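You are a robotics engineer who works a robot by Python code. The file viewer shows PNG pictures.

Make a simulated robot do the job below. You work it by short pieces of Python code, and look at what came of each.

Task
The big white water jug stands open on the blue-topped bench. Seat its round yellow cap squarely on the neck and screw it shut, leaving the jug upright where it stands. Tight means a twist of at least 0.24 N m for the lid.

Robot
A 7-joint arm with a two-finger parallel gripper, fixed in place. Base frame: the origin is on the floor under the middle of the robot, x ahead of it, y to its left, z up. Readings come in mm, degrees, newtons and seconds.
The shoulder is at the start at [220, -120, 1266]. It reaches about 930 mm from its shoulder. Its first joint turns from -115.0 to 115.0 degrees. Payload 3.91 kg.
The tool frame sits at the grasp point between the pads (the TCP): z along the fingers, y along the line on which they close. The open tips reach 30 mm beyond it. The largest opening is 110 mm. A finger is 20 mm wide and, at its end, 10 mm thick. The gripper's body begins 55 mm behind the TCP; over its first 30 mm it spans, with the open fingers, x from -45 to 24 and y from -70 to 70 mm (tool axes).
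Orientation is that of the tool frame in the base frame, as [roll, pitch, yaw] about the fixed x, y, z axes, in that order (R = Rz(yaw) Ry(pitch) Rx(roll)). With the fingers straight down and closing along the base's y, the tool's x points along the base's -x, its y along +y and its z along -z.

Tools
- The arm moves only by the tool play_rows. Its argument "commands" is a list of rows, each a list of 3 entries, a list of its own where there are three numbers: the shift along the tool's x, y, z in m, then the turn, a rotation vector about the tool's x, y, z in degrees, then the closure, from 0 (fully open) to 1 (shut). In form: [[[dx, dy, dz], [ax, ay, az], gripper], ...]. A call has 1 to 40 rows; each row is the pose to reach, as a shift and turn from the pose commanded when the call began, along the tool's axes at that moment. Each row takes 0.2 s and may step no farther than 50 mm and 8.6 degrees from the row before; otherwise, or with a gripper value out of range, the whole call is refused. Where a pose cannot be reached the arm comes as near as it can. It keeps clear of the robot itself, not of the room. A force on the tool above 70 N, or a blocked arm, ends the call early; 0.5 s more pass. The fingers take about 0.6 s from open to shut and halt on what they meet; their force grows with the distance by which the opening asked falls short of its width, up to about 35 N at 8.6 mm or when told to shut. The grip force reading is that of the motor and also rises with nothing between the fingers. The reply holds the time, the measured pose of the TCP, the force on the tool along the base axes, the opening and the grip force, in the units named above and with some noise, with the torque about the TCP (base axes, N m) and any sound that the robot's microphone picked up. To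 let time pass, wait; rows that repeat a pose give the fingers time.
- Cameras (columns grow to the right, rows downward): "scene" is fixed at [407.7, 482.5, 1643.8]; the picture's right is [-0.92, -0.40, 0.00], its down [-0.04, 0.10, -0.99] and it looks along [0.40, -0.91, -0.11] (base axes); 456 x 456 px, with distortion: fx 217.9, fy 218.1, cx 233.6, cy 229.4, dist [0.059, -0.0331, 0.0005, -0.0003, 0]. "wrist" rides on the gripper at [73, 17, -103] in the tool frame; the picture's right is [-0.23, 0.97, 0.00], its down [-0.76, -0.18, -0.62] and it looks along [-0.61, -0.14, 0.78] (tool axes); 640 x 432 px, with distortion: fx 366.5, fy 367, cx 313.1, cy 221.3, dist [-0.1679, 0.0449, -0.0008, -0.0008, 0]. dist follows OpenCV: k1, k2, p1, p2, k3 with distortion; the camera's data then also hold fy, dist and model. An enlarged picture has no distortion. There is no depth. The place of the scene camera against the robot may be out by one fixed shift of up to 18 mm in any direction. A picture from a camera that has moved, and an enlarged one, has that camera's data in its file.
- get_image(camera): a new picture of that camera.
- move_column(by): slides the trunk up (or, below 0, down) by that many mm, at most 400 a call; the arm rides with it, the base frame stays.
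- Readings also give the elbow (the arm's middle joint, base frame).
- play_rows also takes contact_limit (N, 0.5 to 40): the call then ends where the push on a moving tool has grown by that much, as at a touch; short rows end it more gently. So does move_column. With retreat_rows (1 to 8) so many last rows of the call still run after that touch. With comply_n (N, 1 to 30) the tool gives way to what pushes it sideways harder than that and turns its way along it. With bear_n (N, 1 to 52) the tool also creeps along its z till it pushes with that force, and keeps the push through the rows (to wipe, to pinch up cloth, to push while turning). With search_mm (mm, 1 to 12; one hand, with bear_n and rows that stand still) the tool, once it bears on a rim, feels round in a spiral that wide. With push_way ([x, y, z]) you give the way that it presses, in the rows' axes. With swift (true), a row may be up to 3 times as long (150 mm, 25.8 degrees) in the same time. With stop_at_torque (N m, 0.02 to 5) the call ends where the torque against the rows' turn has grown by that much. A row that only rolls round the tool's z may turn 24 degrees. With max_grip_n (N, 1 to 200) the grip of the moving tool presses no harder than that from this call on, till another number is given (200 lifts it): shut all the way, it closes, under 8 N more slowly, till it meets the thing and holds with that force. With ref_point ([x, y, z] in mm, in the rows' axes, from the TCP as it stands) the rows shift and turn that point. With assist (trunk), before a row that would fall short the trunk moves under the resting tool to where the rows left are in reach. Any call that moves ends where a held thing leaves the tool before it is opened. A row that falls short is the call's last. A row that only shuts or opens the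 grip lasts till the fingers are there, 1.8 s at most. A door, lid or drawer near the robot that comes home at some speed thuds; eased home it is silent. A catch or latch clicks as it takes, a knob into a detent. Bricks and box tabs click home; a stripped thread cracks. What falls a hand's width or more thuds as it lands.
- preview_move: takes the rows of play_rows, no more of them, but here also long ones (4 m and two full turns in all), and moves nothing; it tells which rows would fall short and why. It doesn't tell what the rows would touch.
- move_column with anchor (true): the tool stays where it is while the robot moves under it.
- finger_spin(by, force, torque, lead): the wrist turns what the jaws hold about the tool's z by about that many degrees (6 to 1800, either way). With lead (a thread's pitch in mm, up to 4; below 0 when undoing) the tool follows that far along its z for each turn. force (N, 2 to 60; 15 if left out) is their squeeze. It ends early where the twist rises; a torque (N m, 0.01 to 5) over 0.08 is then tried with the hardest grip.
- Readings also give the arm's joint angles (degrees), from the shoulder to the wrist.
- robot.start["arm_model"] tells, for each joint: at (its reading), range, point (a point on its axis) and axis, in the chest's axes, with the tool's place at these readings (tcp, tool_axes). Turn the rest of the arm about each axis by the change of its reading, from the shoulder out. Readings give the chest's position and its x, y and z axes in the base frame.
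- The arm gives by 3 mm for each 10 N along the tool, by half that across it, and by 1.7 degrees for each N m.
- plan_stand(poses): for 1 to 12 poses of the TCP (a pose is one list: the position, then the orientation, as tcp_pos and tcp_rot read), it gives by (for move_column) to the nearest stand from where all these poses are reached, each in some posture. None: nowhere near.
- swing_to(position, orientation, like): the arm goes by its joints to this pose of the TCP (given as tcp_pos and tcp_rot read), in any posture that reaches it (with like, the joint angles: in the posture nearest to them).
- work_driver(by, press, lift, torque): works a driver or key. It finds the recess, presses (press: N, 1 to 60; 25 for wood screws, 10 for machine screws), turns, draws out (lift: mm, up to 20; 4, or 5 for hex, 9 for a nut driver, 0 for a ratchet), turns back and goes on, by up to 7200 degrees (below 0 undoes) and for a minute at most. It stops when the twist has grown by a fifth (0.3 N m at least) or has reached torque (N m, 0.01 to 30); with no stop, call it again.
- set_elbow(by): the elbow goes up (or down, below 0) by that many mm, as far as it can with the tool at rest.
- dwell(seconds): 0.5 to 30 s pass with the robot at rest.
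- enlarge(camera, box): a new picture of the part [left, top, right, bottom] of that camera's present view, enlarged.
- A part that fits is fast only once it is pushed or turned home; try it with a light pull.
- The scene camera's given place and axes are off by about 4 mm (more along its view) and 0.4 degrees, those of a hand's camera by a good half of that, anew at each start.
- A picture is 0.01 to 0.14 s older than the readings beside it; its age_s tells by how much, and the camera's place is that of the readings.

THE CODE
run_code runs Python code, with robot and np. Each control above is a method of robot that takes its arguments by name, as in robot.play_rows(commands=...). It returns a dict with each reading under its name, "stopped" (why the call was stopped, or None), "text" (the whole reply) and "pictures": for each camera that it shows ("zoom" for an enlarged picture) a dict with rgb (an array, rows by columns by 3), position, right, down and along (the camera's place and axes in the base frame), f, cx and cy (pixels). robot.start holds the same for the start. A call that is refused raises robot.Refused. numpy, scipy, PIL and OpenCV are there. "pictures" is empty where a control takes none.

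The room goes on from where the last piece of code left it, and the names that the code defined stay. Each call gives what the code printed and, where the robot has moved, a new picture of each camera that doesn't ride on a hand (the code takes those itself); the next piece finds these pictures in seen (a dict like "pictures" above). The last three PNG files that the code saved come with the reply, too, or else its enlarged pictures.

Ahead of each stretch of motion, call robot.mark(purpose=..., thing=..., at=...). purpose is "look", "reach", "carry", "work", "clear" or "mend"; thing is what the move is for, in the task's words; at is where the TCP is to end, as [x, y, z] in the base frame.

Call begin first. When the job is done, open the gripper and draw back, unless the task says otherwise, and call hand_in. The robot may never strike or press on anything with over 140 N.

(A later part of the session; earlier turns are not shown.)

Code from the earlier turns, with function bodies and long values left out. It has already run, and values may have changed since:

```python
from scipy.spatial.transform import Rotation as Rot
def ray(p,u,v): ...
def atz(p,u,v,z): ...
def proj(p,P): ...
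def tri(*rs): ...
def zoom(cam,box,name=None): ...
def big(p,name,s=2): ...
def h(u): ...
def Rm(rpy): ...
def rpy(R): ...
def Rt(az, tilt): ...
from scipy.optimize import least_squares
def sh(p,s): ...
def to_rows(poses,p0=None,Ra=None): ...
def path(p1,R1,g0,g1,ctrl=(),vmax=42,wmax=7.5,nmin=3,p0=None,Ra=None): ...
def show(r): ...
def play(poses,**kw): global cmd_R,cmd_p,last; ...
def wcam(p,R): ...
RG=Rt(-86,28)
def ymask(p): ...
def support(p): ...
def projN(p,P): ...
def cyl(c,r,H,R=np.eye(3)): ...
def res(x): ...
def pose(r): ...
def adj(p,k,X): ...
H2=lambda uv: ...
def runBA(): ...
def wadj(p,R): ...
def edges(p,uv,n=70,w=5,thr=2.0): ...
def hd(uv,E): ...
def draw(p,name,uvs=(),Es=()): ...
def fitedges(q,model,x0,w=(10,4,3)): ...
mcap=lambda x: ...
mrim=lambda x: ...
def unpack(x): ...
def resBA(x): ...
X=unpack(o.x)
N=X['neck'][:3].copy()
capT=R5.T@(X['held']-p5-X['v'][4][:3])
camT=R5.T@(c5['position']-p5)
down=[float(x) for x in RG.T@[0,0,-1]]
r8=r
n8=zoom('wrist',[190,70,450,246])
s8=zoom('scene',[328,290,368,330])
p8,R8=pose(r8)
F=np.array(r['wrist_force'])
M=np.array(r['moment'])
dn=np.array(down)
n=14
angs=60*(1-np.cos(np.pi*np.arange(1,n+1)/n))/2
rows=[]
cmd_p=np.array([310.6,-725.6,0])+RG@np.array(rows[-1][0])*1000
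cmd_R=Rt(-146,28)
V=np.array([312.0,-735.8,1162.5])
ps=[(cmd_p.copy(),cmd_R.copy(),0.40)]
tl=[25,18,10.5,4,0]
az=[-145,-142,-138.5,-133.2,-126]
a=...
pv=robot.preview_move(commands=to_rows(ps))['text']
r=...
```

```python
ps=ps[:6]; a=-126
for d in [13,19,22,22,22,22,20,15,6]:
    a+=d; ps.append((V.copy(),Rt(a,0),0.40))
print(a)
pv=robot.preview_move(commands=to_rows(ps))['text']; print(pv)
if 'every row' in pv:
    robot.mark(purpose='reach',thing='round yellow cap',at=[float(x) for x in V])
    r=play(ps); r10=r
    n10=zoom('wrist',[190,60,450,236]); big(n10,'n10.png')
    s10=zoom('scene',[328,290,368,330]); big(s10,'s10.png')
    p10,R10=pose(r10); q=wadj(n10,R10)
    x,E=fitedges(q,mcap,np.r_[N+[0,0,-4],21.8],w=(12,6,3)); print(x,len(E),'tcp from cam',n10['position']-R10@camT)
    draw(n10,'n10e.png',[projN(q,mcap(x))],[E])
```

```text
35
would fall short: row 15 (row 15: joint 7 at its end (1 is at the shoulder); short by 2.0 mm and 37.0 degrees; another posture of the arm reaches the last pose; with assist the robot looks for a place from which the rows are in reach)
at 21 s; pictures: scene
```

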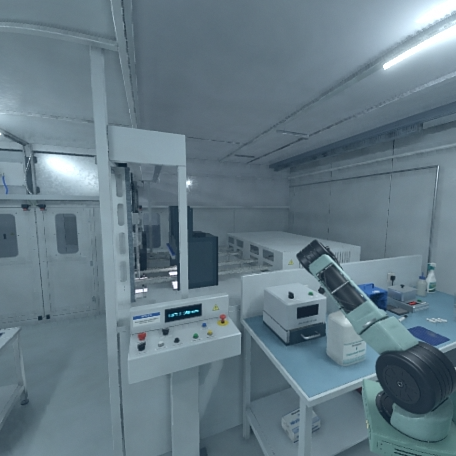

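```python
def to_rows(poses,p0=None,Ra=None):
    p0=cmd_p if p0 is None else p0; Ra=cmd_R if Ra is None else Ra
    out=[];prev=np.zeros(3)
    for p,R,g in poses:
        v=Rot.from_matrix(Ra.T@R).as_rotvec(degrees=True); nv=np.linalg.norm(v)
        if nv>1e-6:
            alt=v*(nv-360)/nv
            if np.linalg.norm(alt-prev)<np.linalg.norm(v-prev): v=alt
        prev=v; out.append([[float(x) for x in Ra.T@(p-p0)/1000],[float(x) for x in v],float(g)])
    return out
ps=ps[:6]; a=-126
for d in [13,18,21,22,22,22,22,20,16,10,4]:
    a+=d; ps.append((V.copy(),Rt(a,0),0.40))
print(a)
pv=robot.preview_move(commands=to_rows(ps))['text']; print(pv)
if 'every row' in pv:
    robot.mark(purpose='reach',thing='round yellow cap',at=[float(x) for x in V])
    r=play(ps); r10=r
    n10=zoom('wrist',[190,60,450,236]); big(n10,'n10.png')
    s10=zoom('scene',[328,290,368,330]); big(s10,'s10.png')
    p10,R10=pose(r10); q=wadj(n10,R10)
    x,E=fitedges(q,mcap,np.r_[N+[0,0,-4],21.8],w=(12,6,3)); print(x,len(E),'tcp from cam',n10['position']-R10@camT)
    draw(n10,'n10e.png',[projN(q,mcap(x))],[E])
```

```text
64
every row is in reach
time_s: 26.1
tcp_pos: [310.7, -734.8, 1161.2]
tcp_rot: [179.8, -0.1, -116.2]
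wrist_force: [0.0, -0.2, 0.3]
moment: [0.01, -0.04, 0.0]
width: 66.3
grip_force: 0.1
joint angles: [84.9, 47.1, 6.0, 72.1, -5.3, 61.1, -142.0]
elbow: [251.3, -423.1, 1500.4]
joints allow a turn about the tool's z of: [350.0, -50.0]
trunk travel left (down, up): [-841.0, 149.0]
chest position: [220.6, -2.2, 1267.1]
chest axes: [[1.0, 0.0, -0.0005], [0.0, 1.0, 0.0014], [0.0005, -0.0014, 1.0]]
[ 310.88049186 -734.47619824 1131.90022464   22.42968805] 56 tcp from cam [ 310.76077814 -734.42546058 1163.03613049]
at 26 s; pictures: scene, n10.png, s10.png, n10e.png
```

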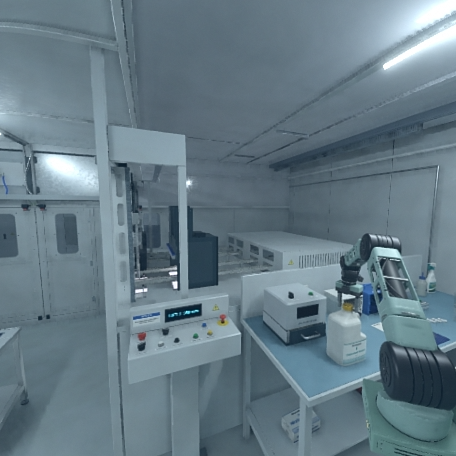

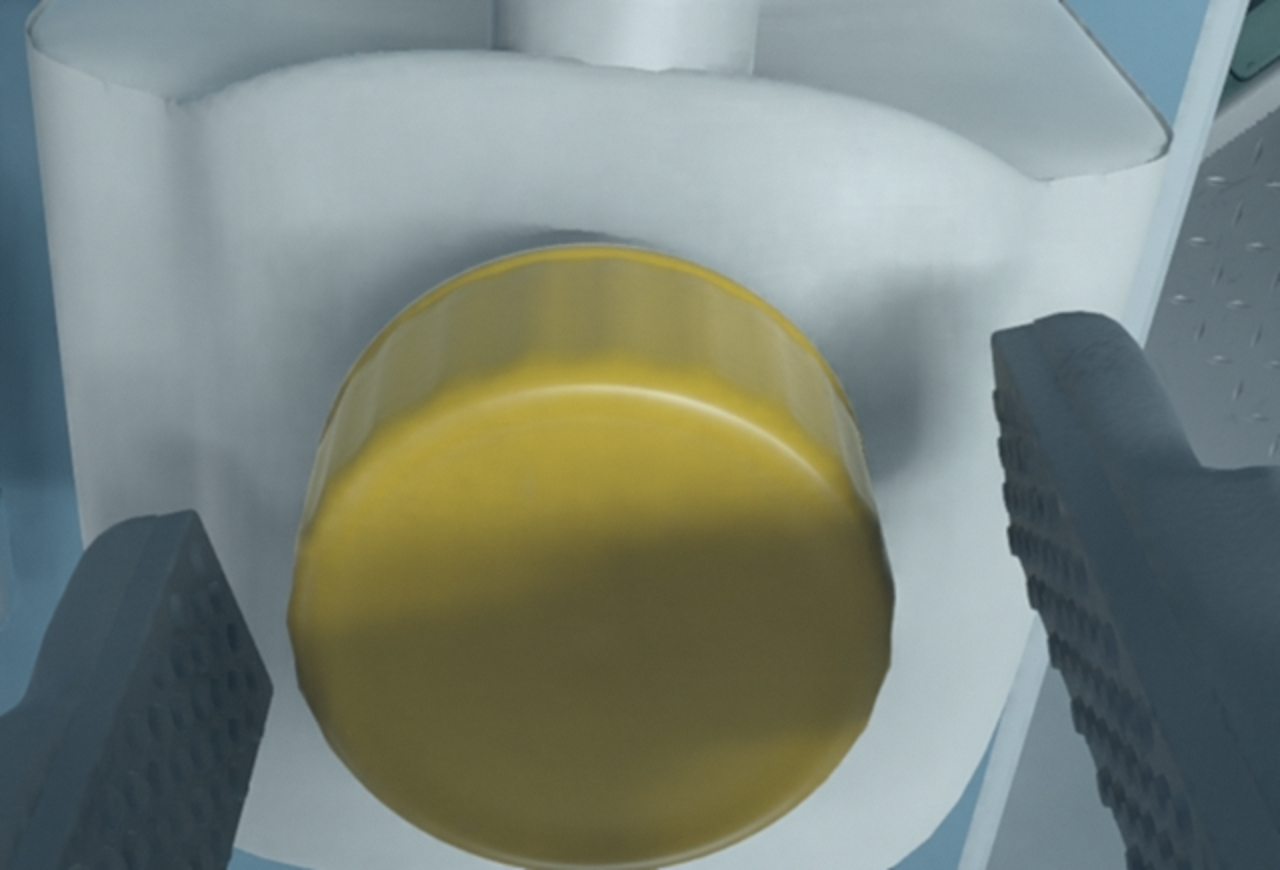

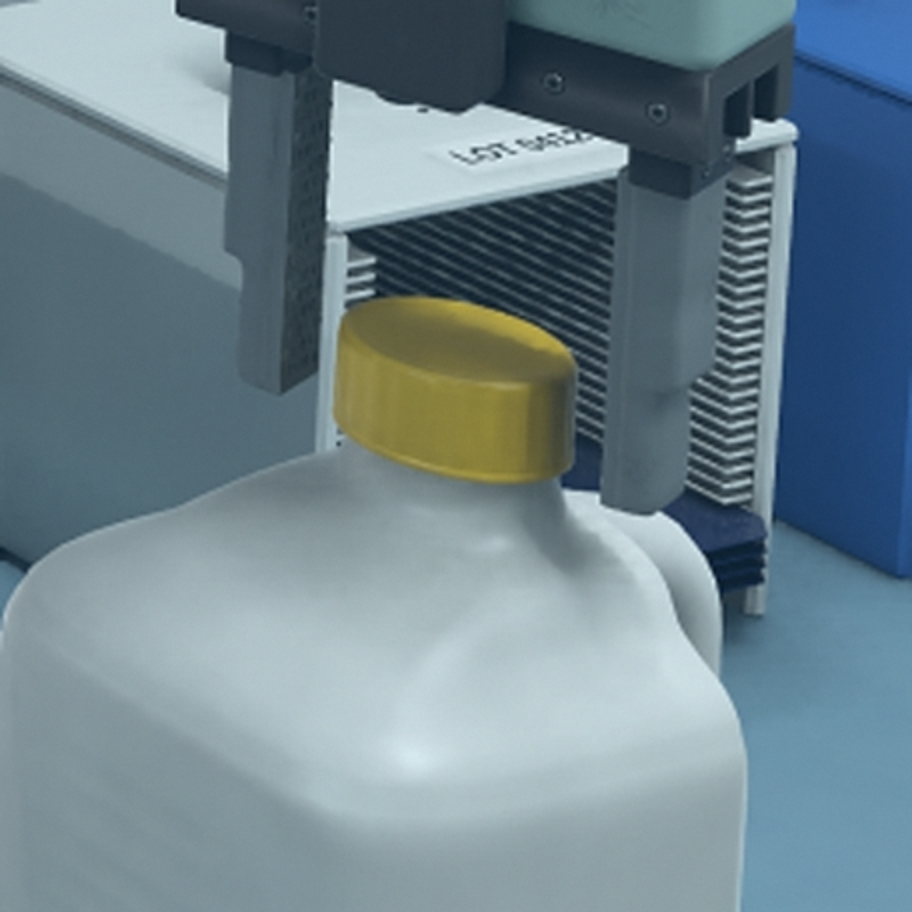

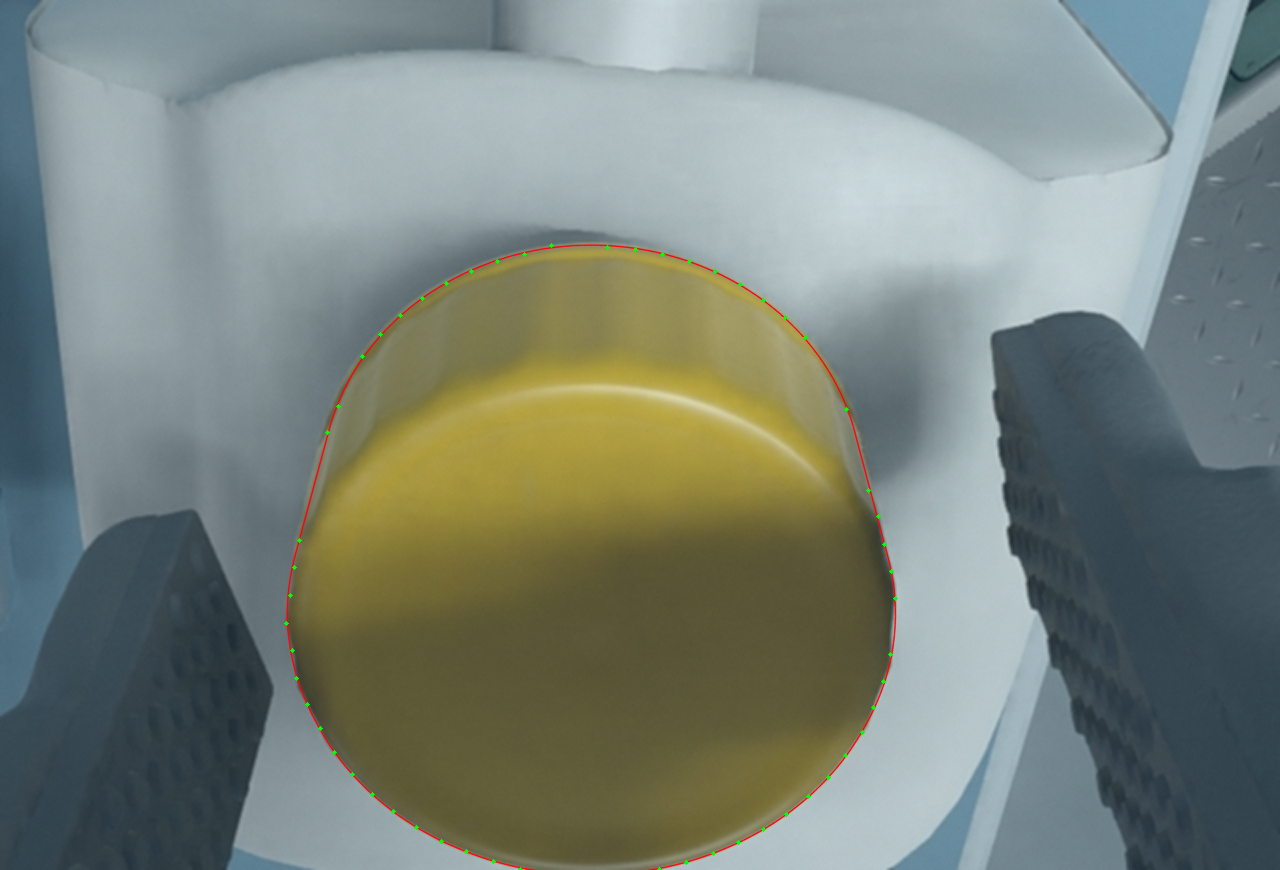

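```python
angs=[4,12]+list(range(22,333,10))+[337]
rows=[[[0,0,0],[0,0,0],1]]+[[[0,0,0],[0,0,float(a)],1] for a in angs]
pv=robot.preview_move(commands=rows)['text']; print(len(rows),pv)
def look(tag,r):
    p,R=pose(r)
    n=zoom('wrist',[180,65,460,254]); s=zoom('scene',[328,290,368,330]); j=zoom('scene',[318,296,394,372])
    big(n,'n%s.png'%tag); big(s,'s%s.png'%tag); big(j,'j%s.png'%tag); return n,s,j
if 'every row' in pv:
    robot.mark(purpose='work',thing='round yellow cap',at=[311,-735,1159])
    r=robot.play_rows(commands=rows,bear_n=5,stop_at_torque=0.18,max_grip_n=16); r11=r; print(r['text'])
    L11=look('11',r)
```

```text
36 every row is in reach
time_s: 32.7
tcp_pos: [311.0, -734.7, 1161.2]
tcp_rot: [179.8, 0.1, 50.0]
wrist_force: [-0.1, 0.0, 1.1]
moment: [-0.05, -0.04, -0.23]
width: 46.5
grip_force: 13.9
joint angles: [62.5, 52.0, -35.7, 71.8, 30.4, 65.1, 30.0]
elbow: [350.4, -416.6, 1476.0]
joints allow a turn about the tool's z of: [160.0, -250.0]
trunk travel left (down, up): [-842.0, 148.0]
chest position: [220.7, -2.0, 1267.0]
chest axes: [[1.0, 0.0001, -0.0006], [-0.0001, 1.0, 0.0014], [0.0006, -0.0014, 1.0]]
stopped in row 23: the torque grew by the amount asked; the commanded pose is now the measured one
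at 33 s; pictures: scene, n11.png, s11.png, j11.png
```

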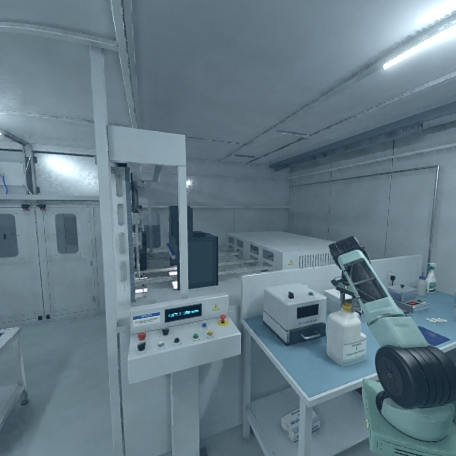

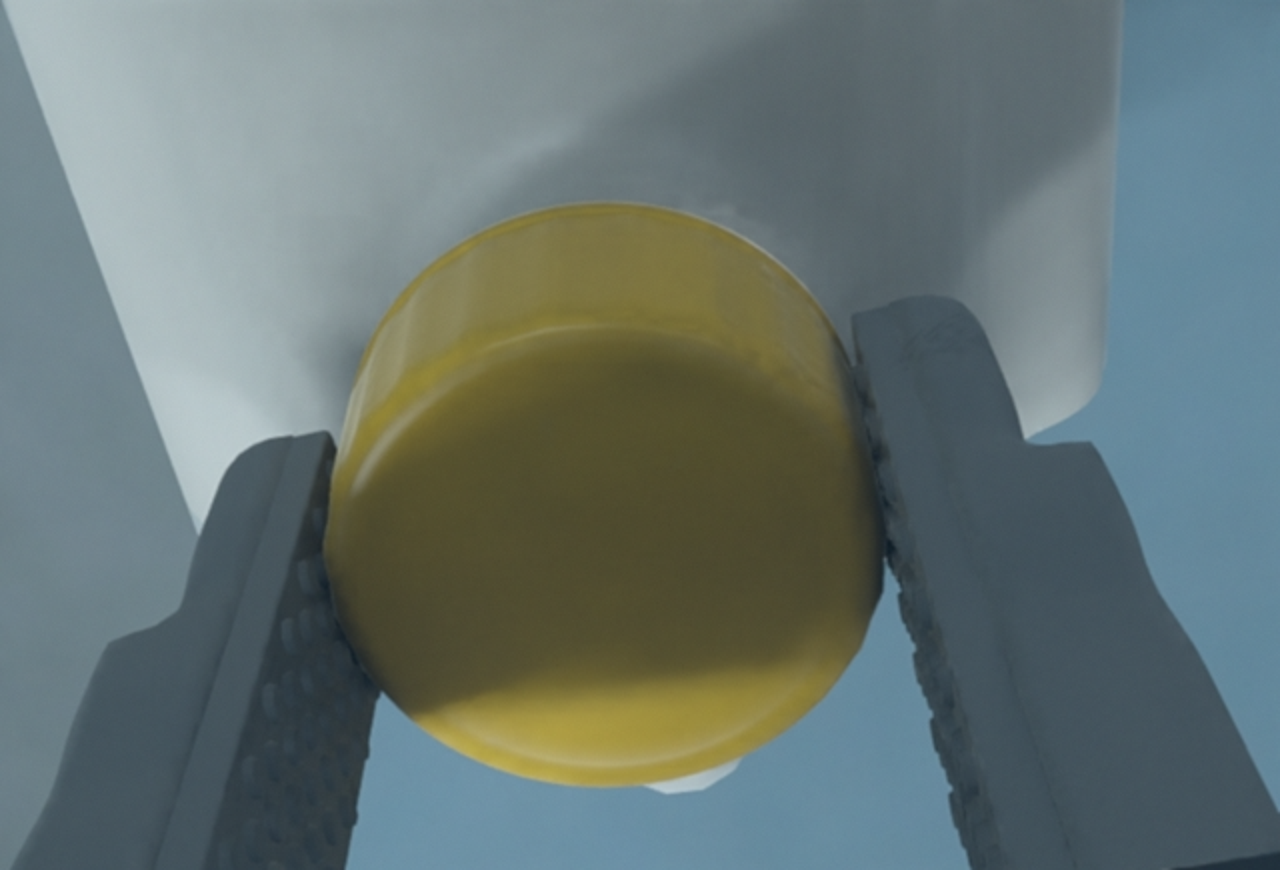

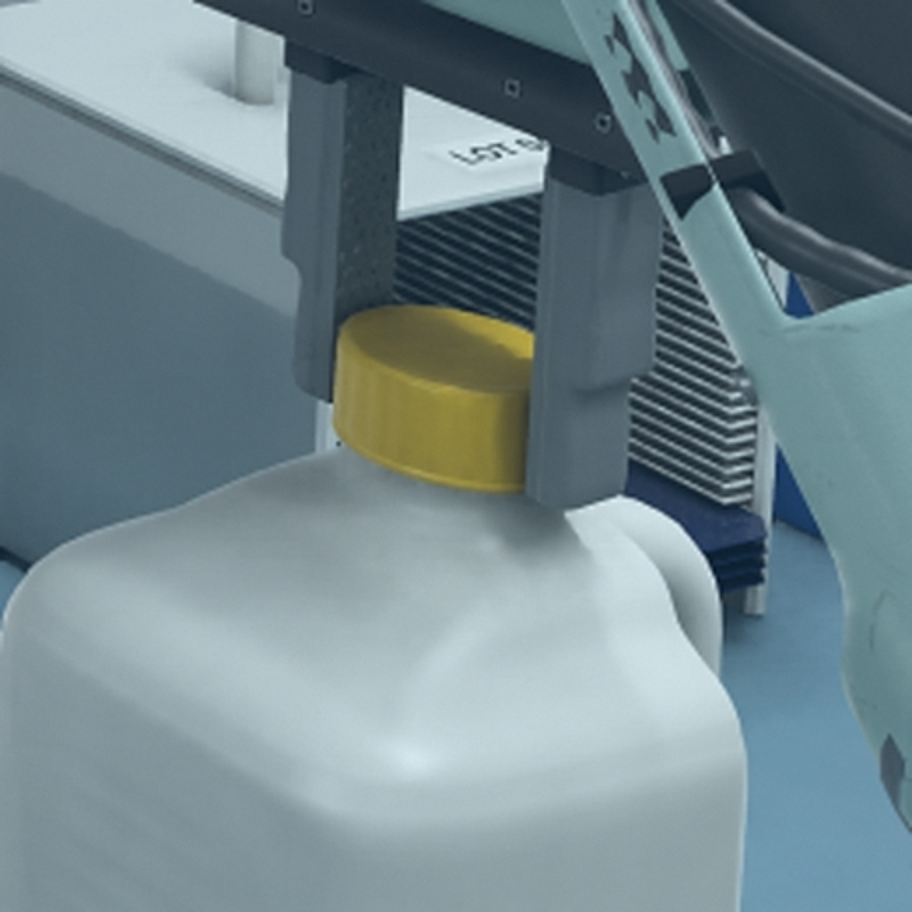

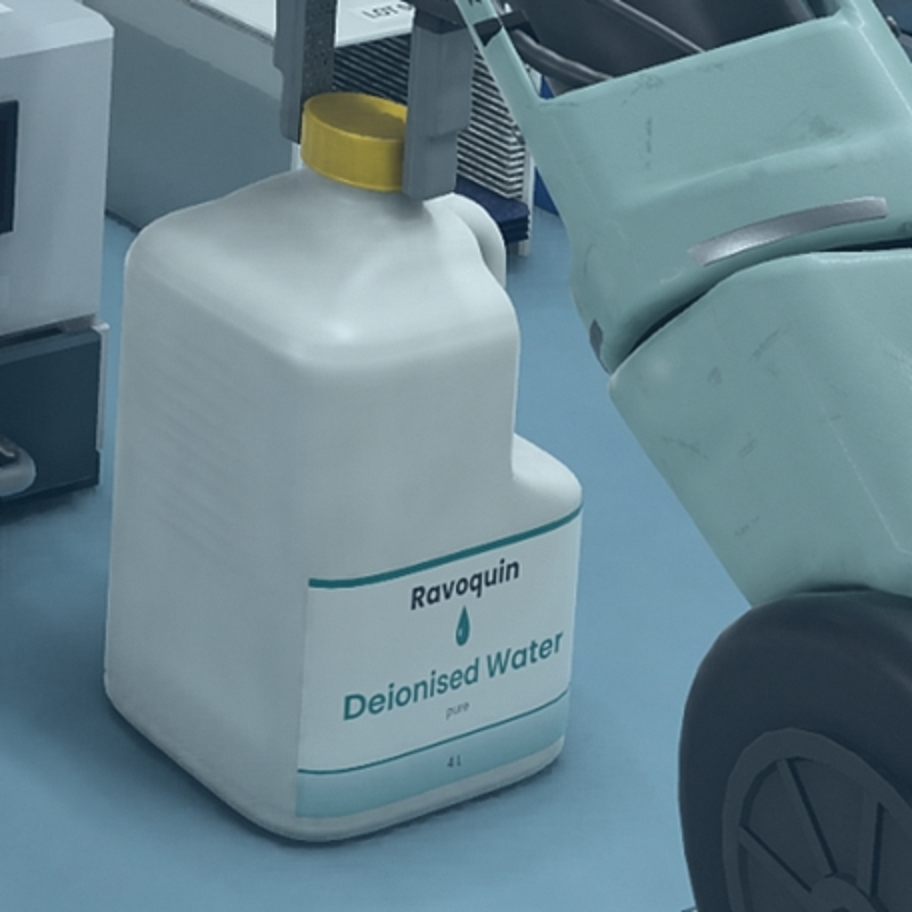

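```python
robot.mark(purpose='work',thing='round yellow cap',at=[311,-735,1160])
rows=[[[0,0,0],[0,0,float(a)],1] for a in (1,2.5,4,5.5,7,8.5,10)]
r=robot.play_rows(commands=rows,bear_n=5,stop_at_torque=0.6,max_grip_n=28); r12=r; print(r['text'])
L12=look('12',r)
```

```text
time_s: 35.6
tcp_pos: [310.9, -734.6, 1161.2]
tcp_rot: [180.0, 0.2, 41.3]
wrist_force: [-0.9, 2.9, 1.9]
moment: [0.0, -0.2, 0.4]
width: 46.1
grip_force: 27.0
joint angles: [61.8, 52.6, -37.4, 71.7, 31.8, 65.7, 37.8]
elbow: [352.8, -413.3, 1475.2]
joints allow a turn about the tool's z of: [150.0, -260.0]
trunk travel left (down, up): [-842.0, 148.0]
chest position: [220.6, -1.9, 1267.1]
chest axes: [[1.0, 0.0, -0.0005], [0.0, 1.0, 0.0012], [0.0005, -0.0012, 1.0]]
at 36 s; pictures: scene, n12.png, s12.png, j12.png
```

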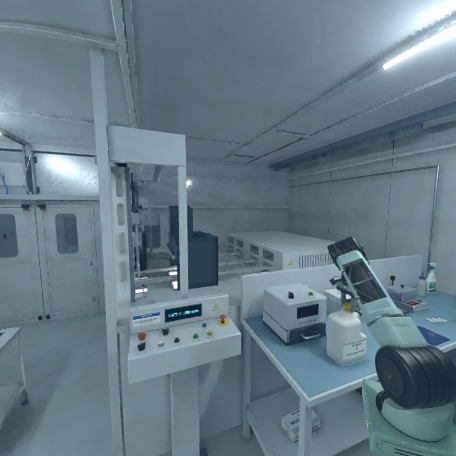

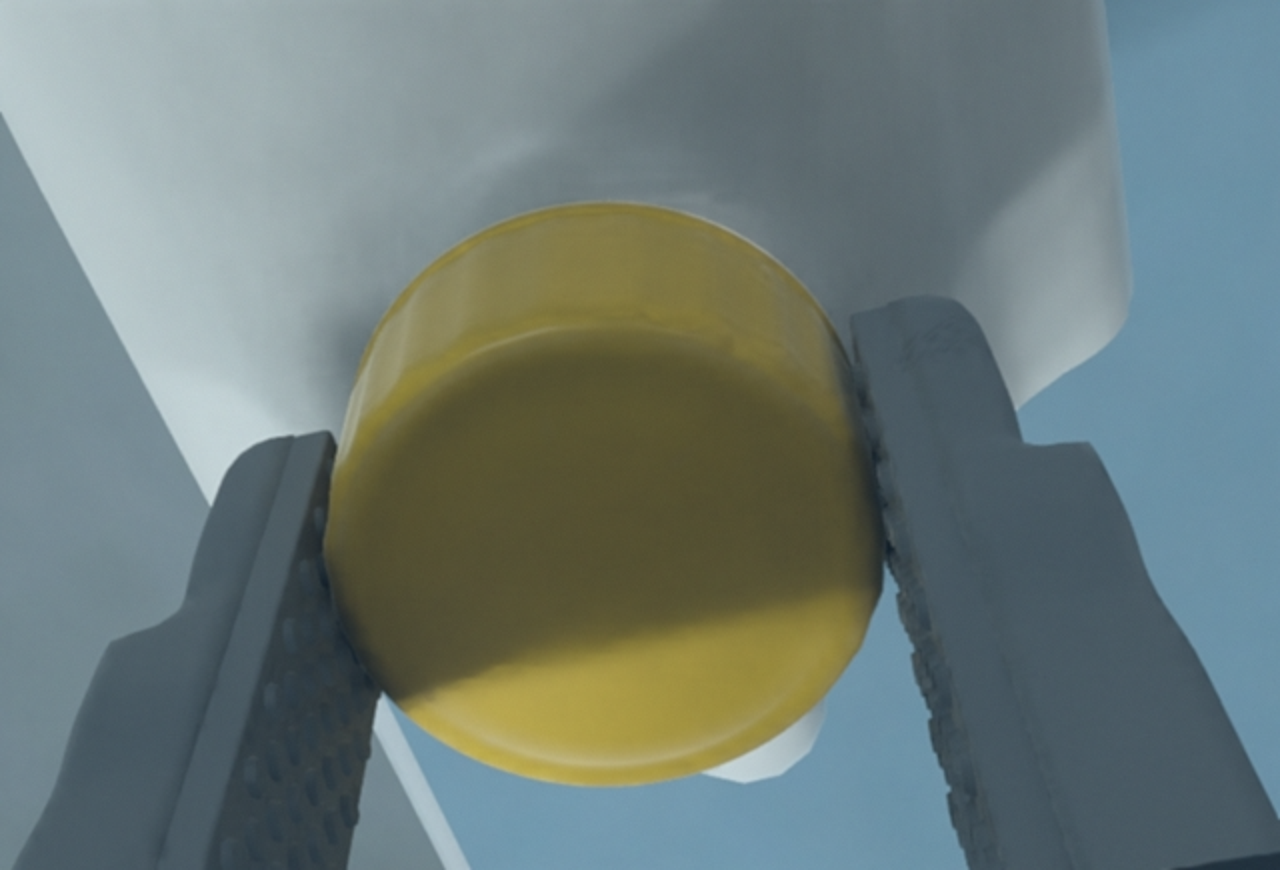

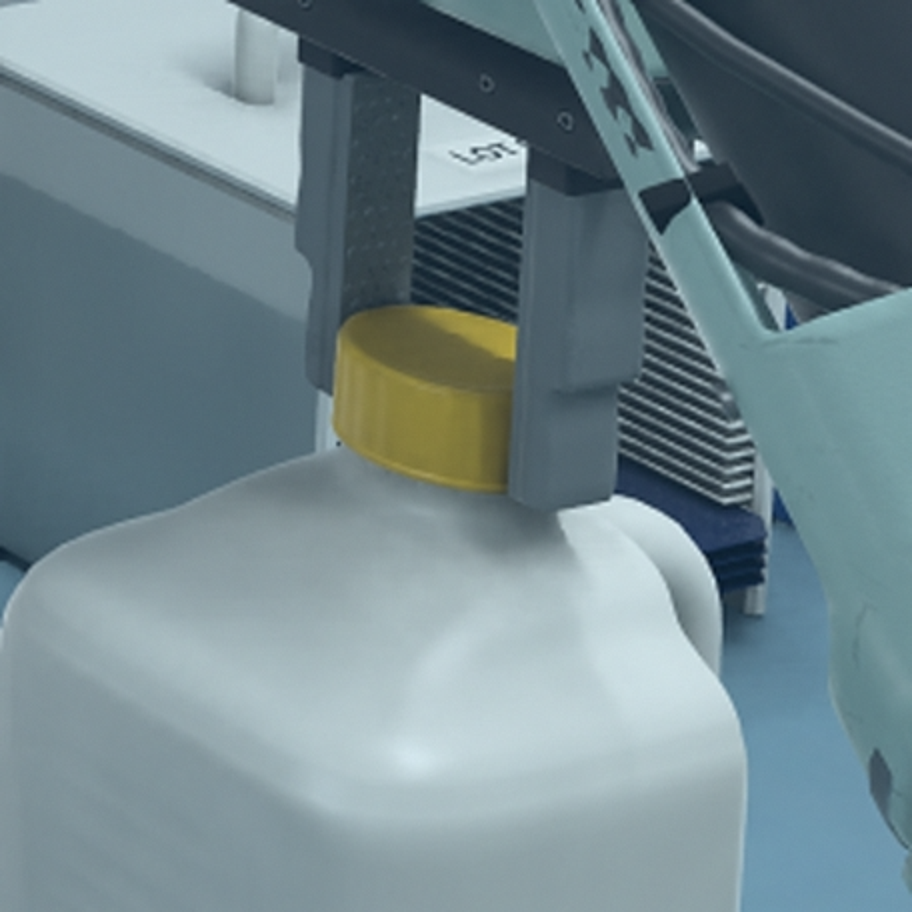

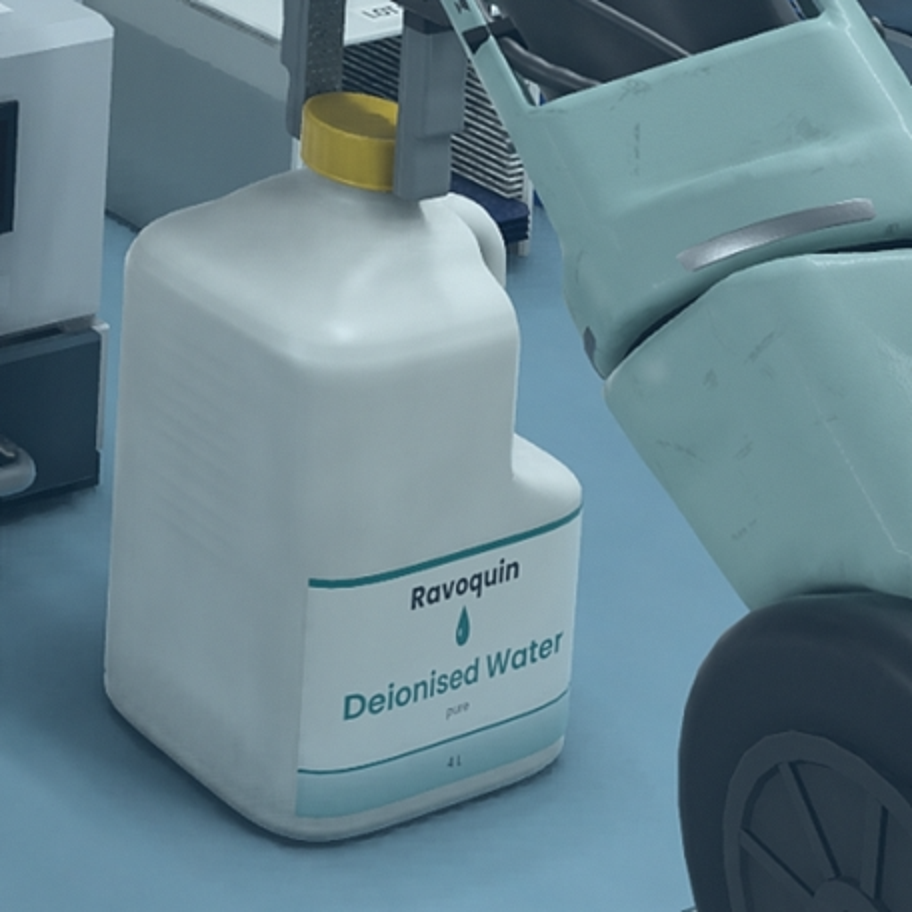

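```python
r=robot.dwell(seconds=0.5); print(r['text'])
p12,R12=pose(r)
qw=wadj(L12[0],R12); qs=adj(L12[1],'s',X)
xw,Ew=fitedges(qw,mcap,np.r_[p12[:2],1131,22],w=(12,6,3)); xs,Es=fitedges(qs,mcap,np.r_[N+[0,0,-5.5],22],w=(4,3,2))
mt=lambda x,c:cyl(c,23.4,x[2],Rot.from_rotvec([x[0],x[1],0],degrees=True).as_matrix())
o=least_squares(lambda x:np.r_[hd(projN(qw,mt(x,x[3:6])),Ew),hd(projN(qs,mt(x,x[6:9])),Es),(x[3:6]-x[6:9])/2],np.r_[0,0,22,xw[:3],xw[:3]],loss='soft_l1'); print('tilt,H,centres',o.x.round(2))
```

```text
time_s: 36.1
tcp_pos: [310.9, -734.6, 1161.2]
tcp_rot: [179.9, 0.2, 41.2]
wrist_force: [-1.9, 2.4, 3.9]
mean force: [-1.76, 1.85, 2.77]
moment: [0.0, -0.24, 0.39]
width: 46.1
grip_force: 27.3
joint angles: [61.7, 52.5, -37.4, 71.8, 31.8, 65.6, 37.8]
elbow: [352.8, -413.3, 1475.2]
trunk travel left (down, up): [-842.0, 148.0]
chest position: [220.6, -1.9, 1267.1]
chest axes: [[1.0, 0.0, -0.0005], [0.0, 1.0, 0.0012], [0.0005, -0.0012, 1.0]]
tilt,H,centres [-3.80000e-01  4.70000e-01  2.15100e+01  3.11960e+02 -7.36400e+02
  1.13118e+03  3.12010e+02 -7.35960e+02  1.13143e+03]
at 36 s; pictures: scene
```

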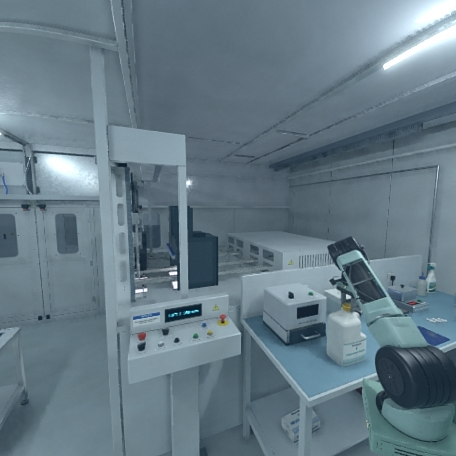

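```python
cmd_p,cmd_R=p12.copy(),Rt(-140,0)
Eend=np.array([300,-660,1280.])
ps=[(cmd_p.copy(),cmd_R.copy(),0.4)]+path(Eend,cmd_R,0.4,0,ctrl=[(311,-735,1245)],vmax=35)
pv=robot.preview_move(commands=to_rows(ps))['text']; print(pv)
if 'every row' in pv:
    robot.mark(purpose='clear',thing='round yellow cap',at=[float(x) for x in Eend])
    r=play(ps)
    wE=robot.get_image(camera='wrist')['pictures']['wrist']; big(wE,'wE.png')
    big(zoom('scene',[318,296,394,372]),'jE.png'); big(zoom('scene',[230,200,456,426]),'oE.png')
```

```text
every row is in reach
time_s: 38.3
tcp_pos: [299.0, -660.1, 1275.8]
tcp_rot: [179.9, 0.2, 40.3]
wrist_force: [-0.3, 0.6, -0.1]
moment: [0.0, 0.03, 0.02]
width: 108.4
grip_force: 0.1
joint angles: [54.1, 35.0, -42.8, 84.1, 24.3, 70.2, 39.8]
elbow: [339.1, -333.3, 1563.8]
joints allow a turn about the tool's z of: [160.0, -250.0]
trunk travel left (down, up): [-842.0, 148.0]
chest position: [220.7, -1.9, 1267.1]
chest axes: [[1.0, -0.0001, -0.0006], [0.0001, 1.0, 0.0012], [0.0006, -0.0012, 1.0]]
at 38 s; pictures: scene, wE.png, jE.png, oE.png
```

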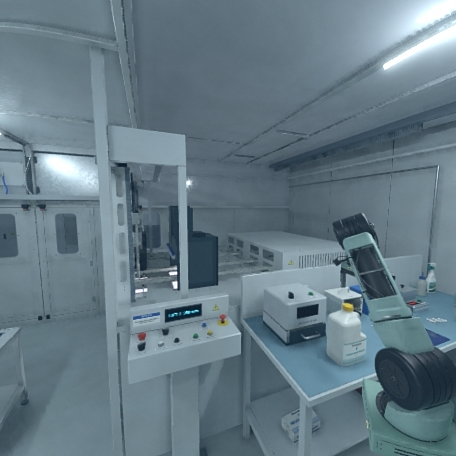

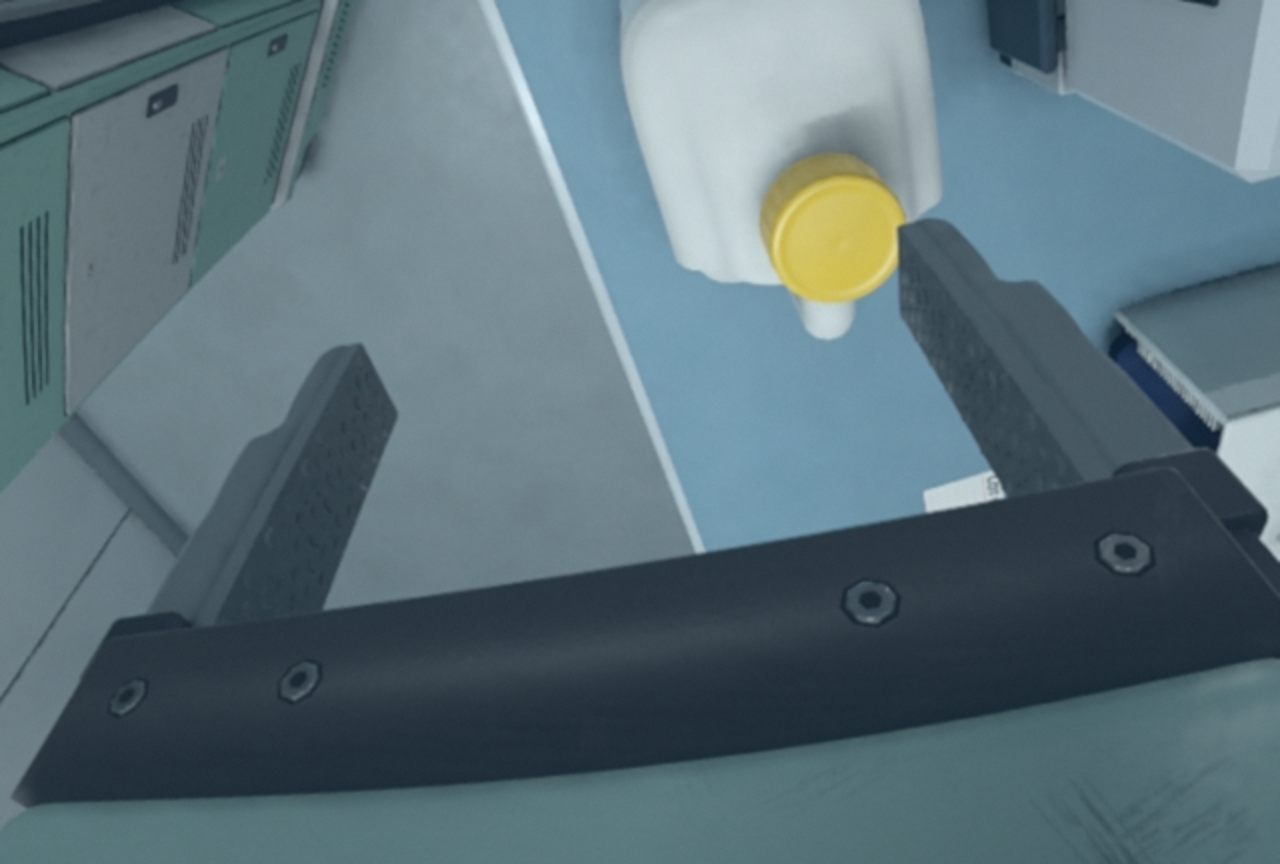

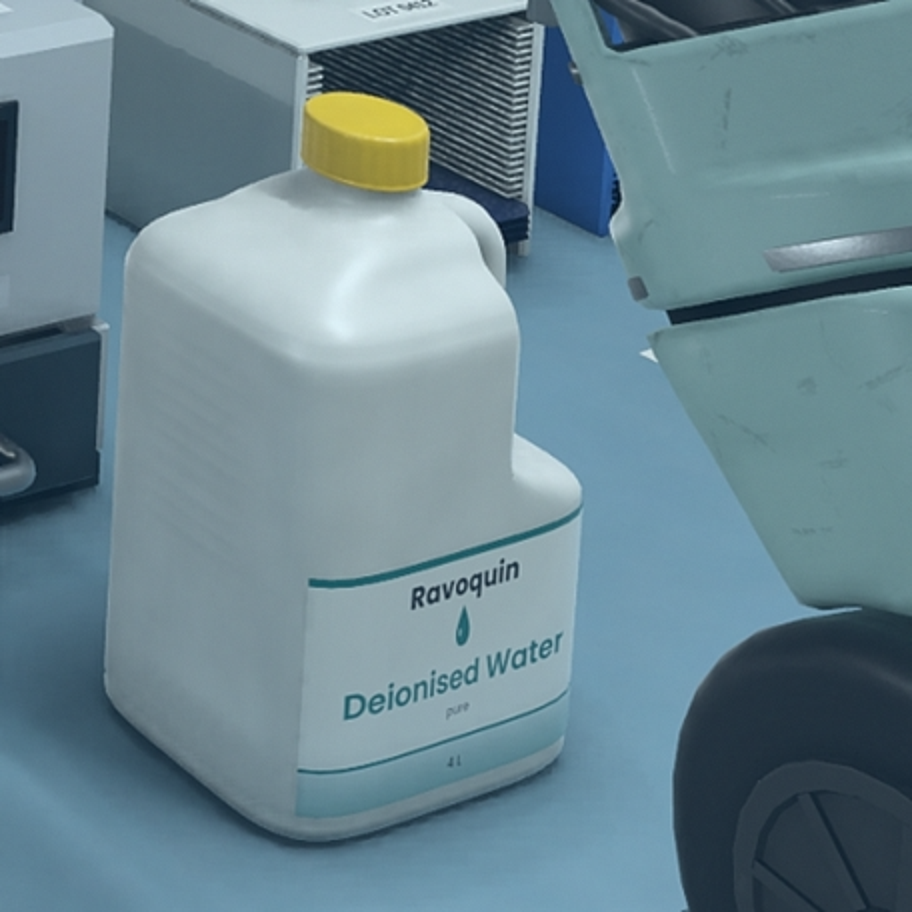

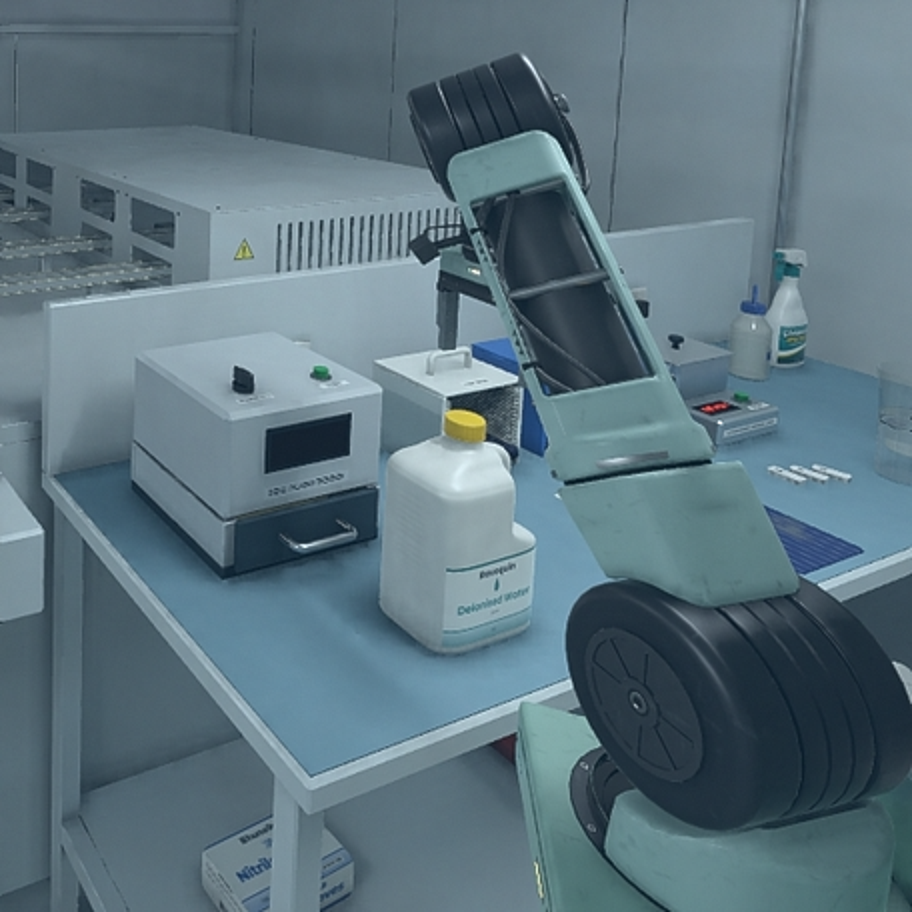

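Request:
hand_in()

```text
Handed in.
```

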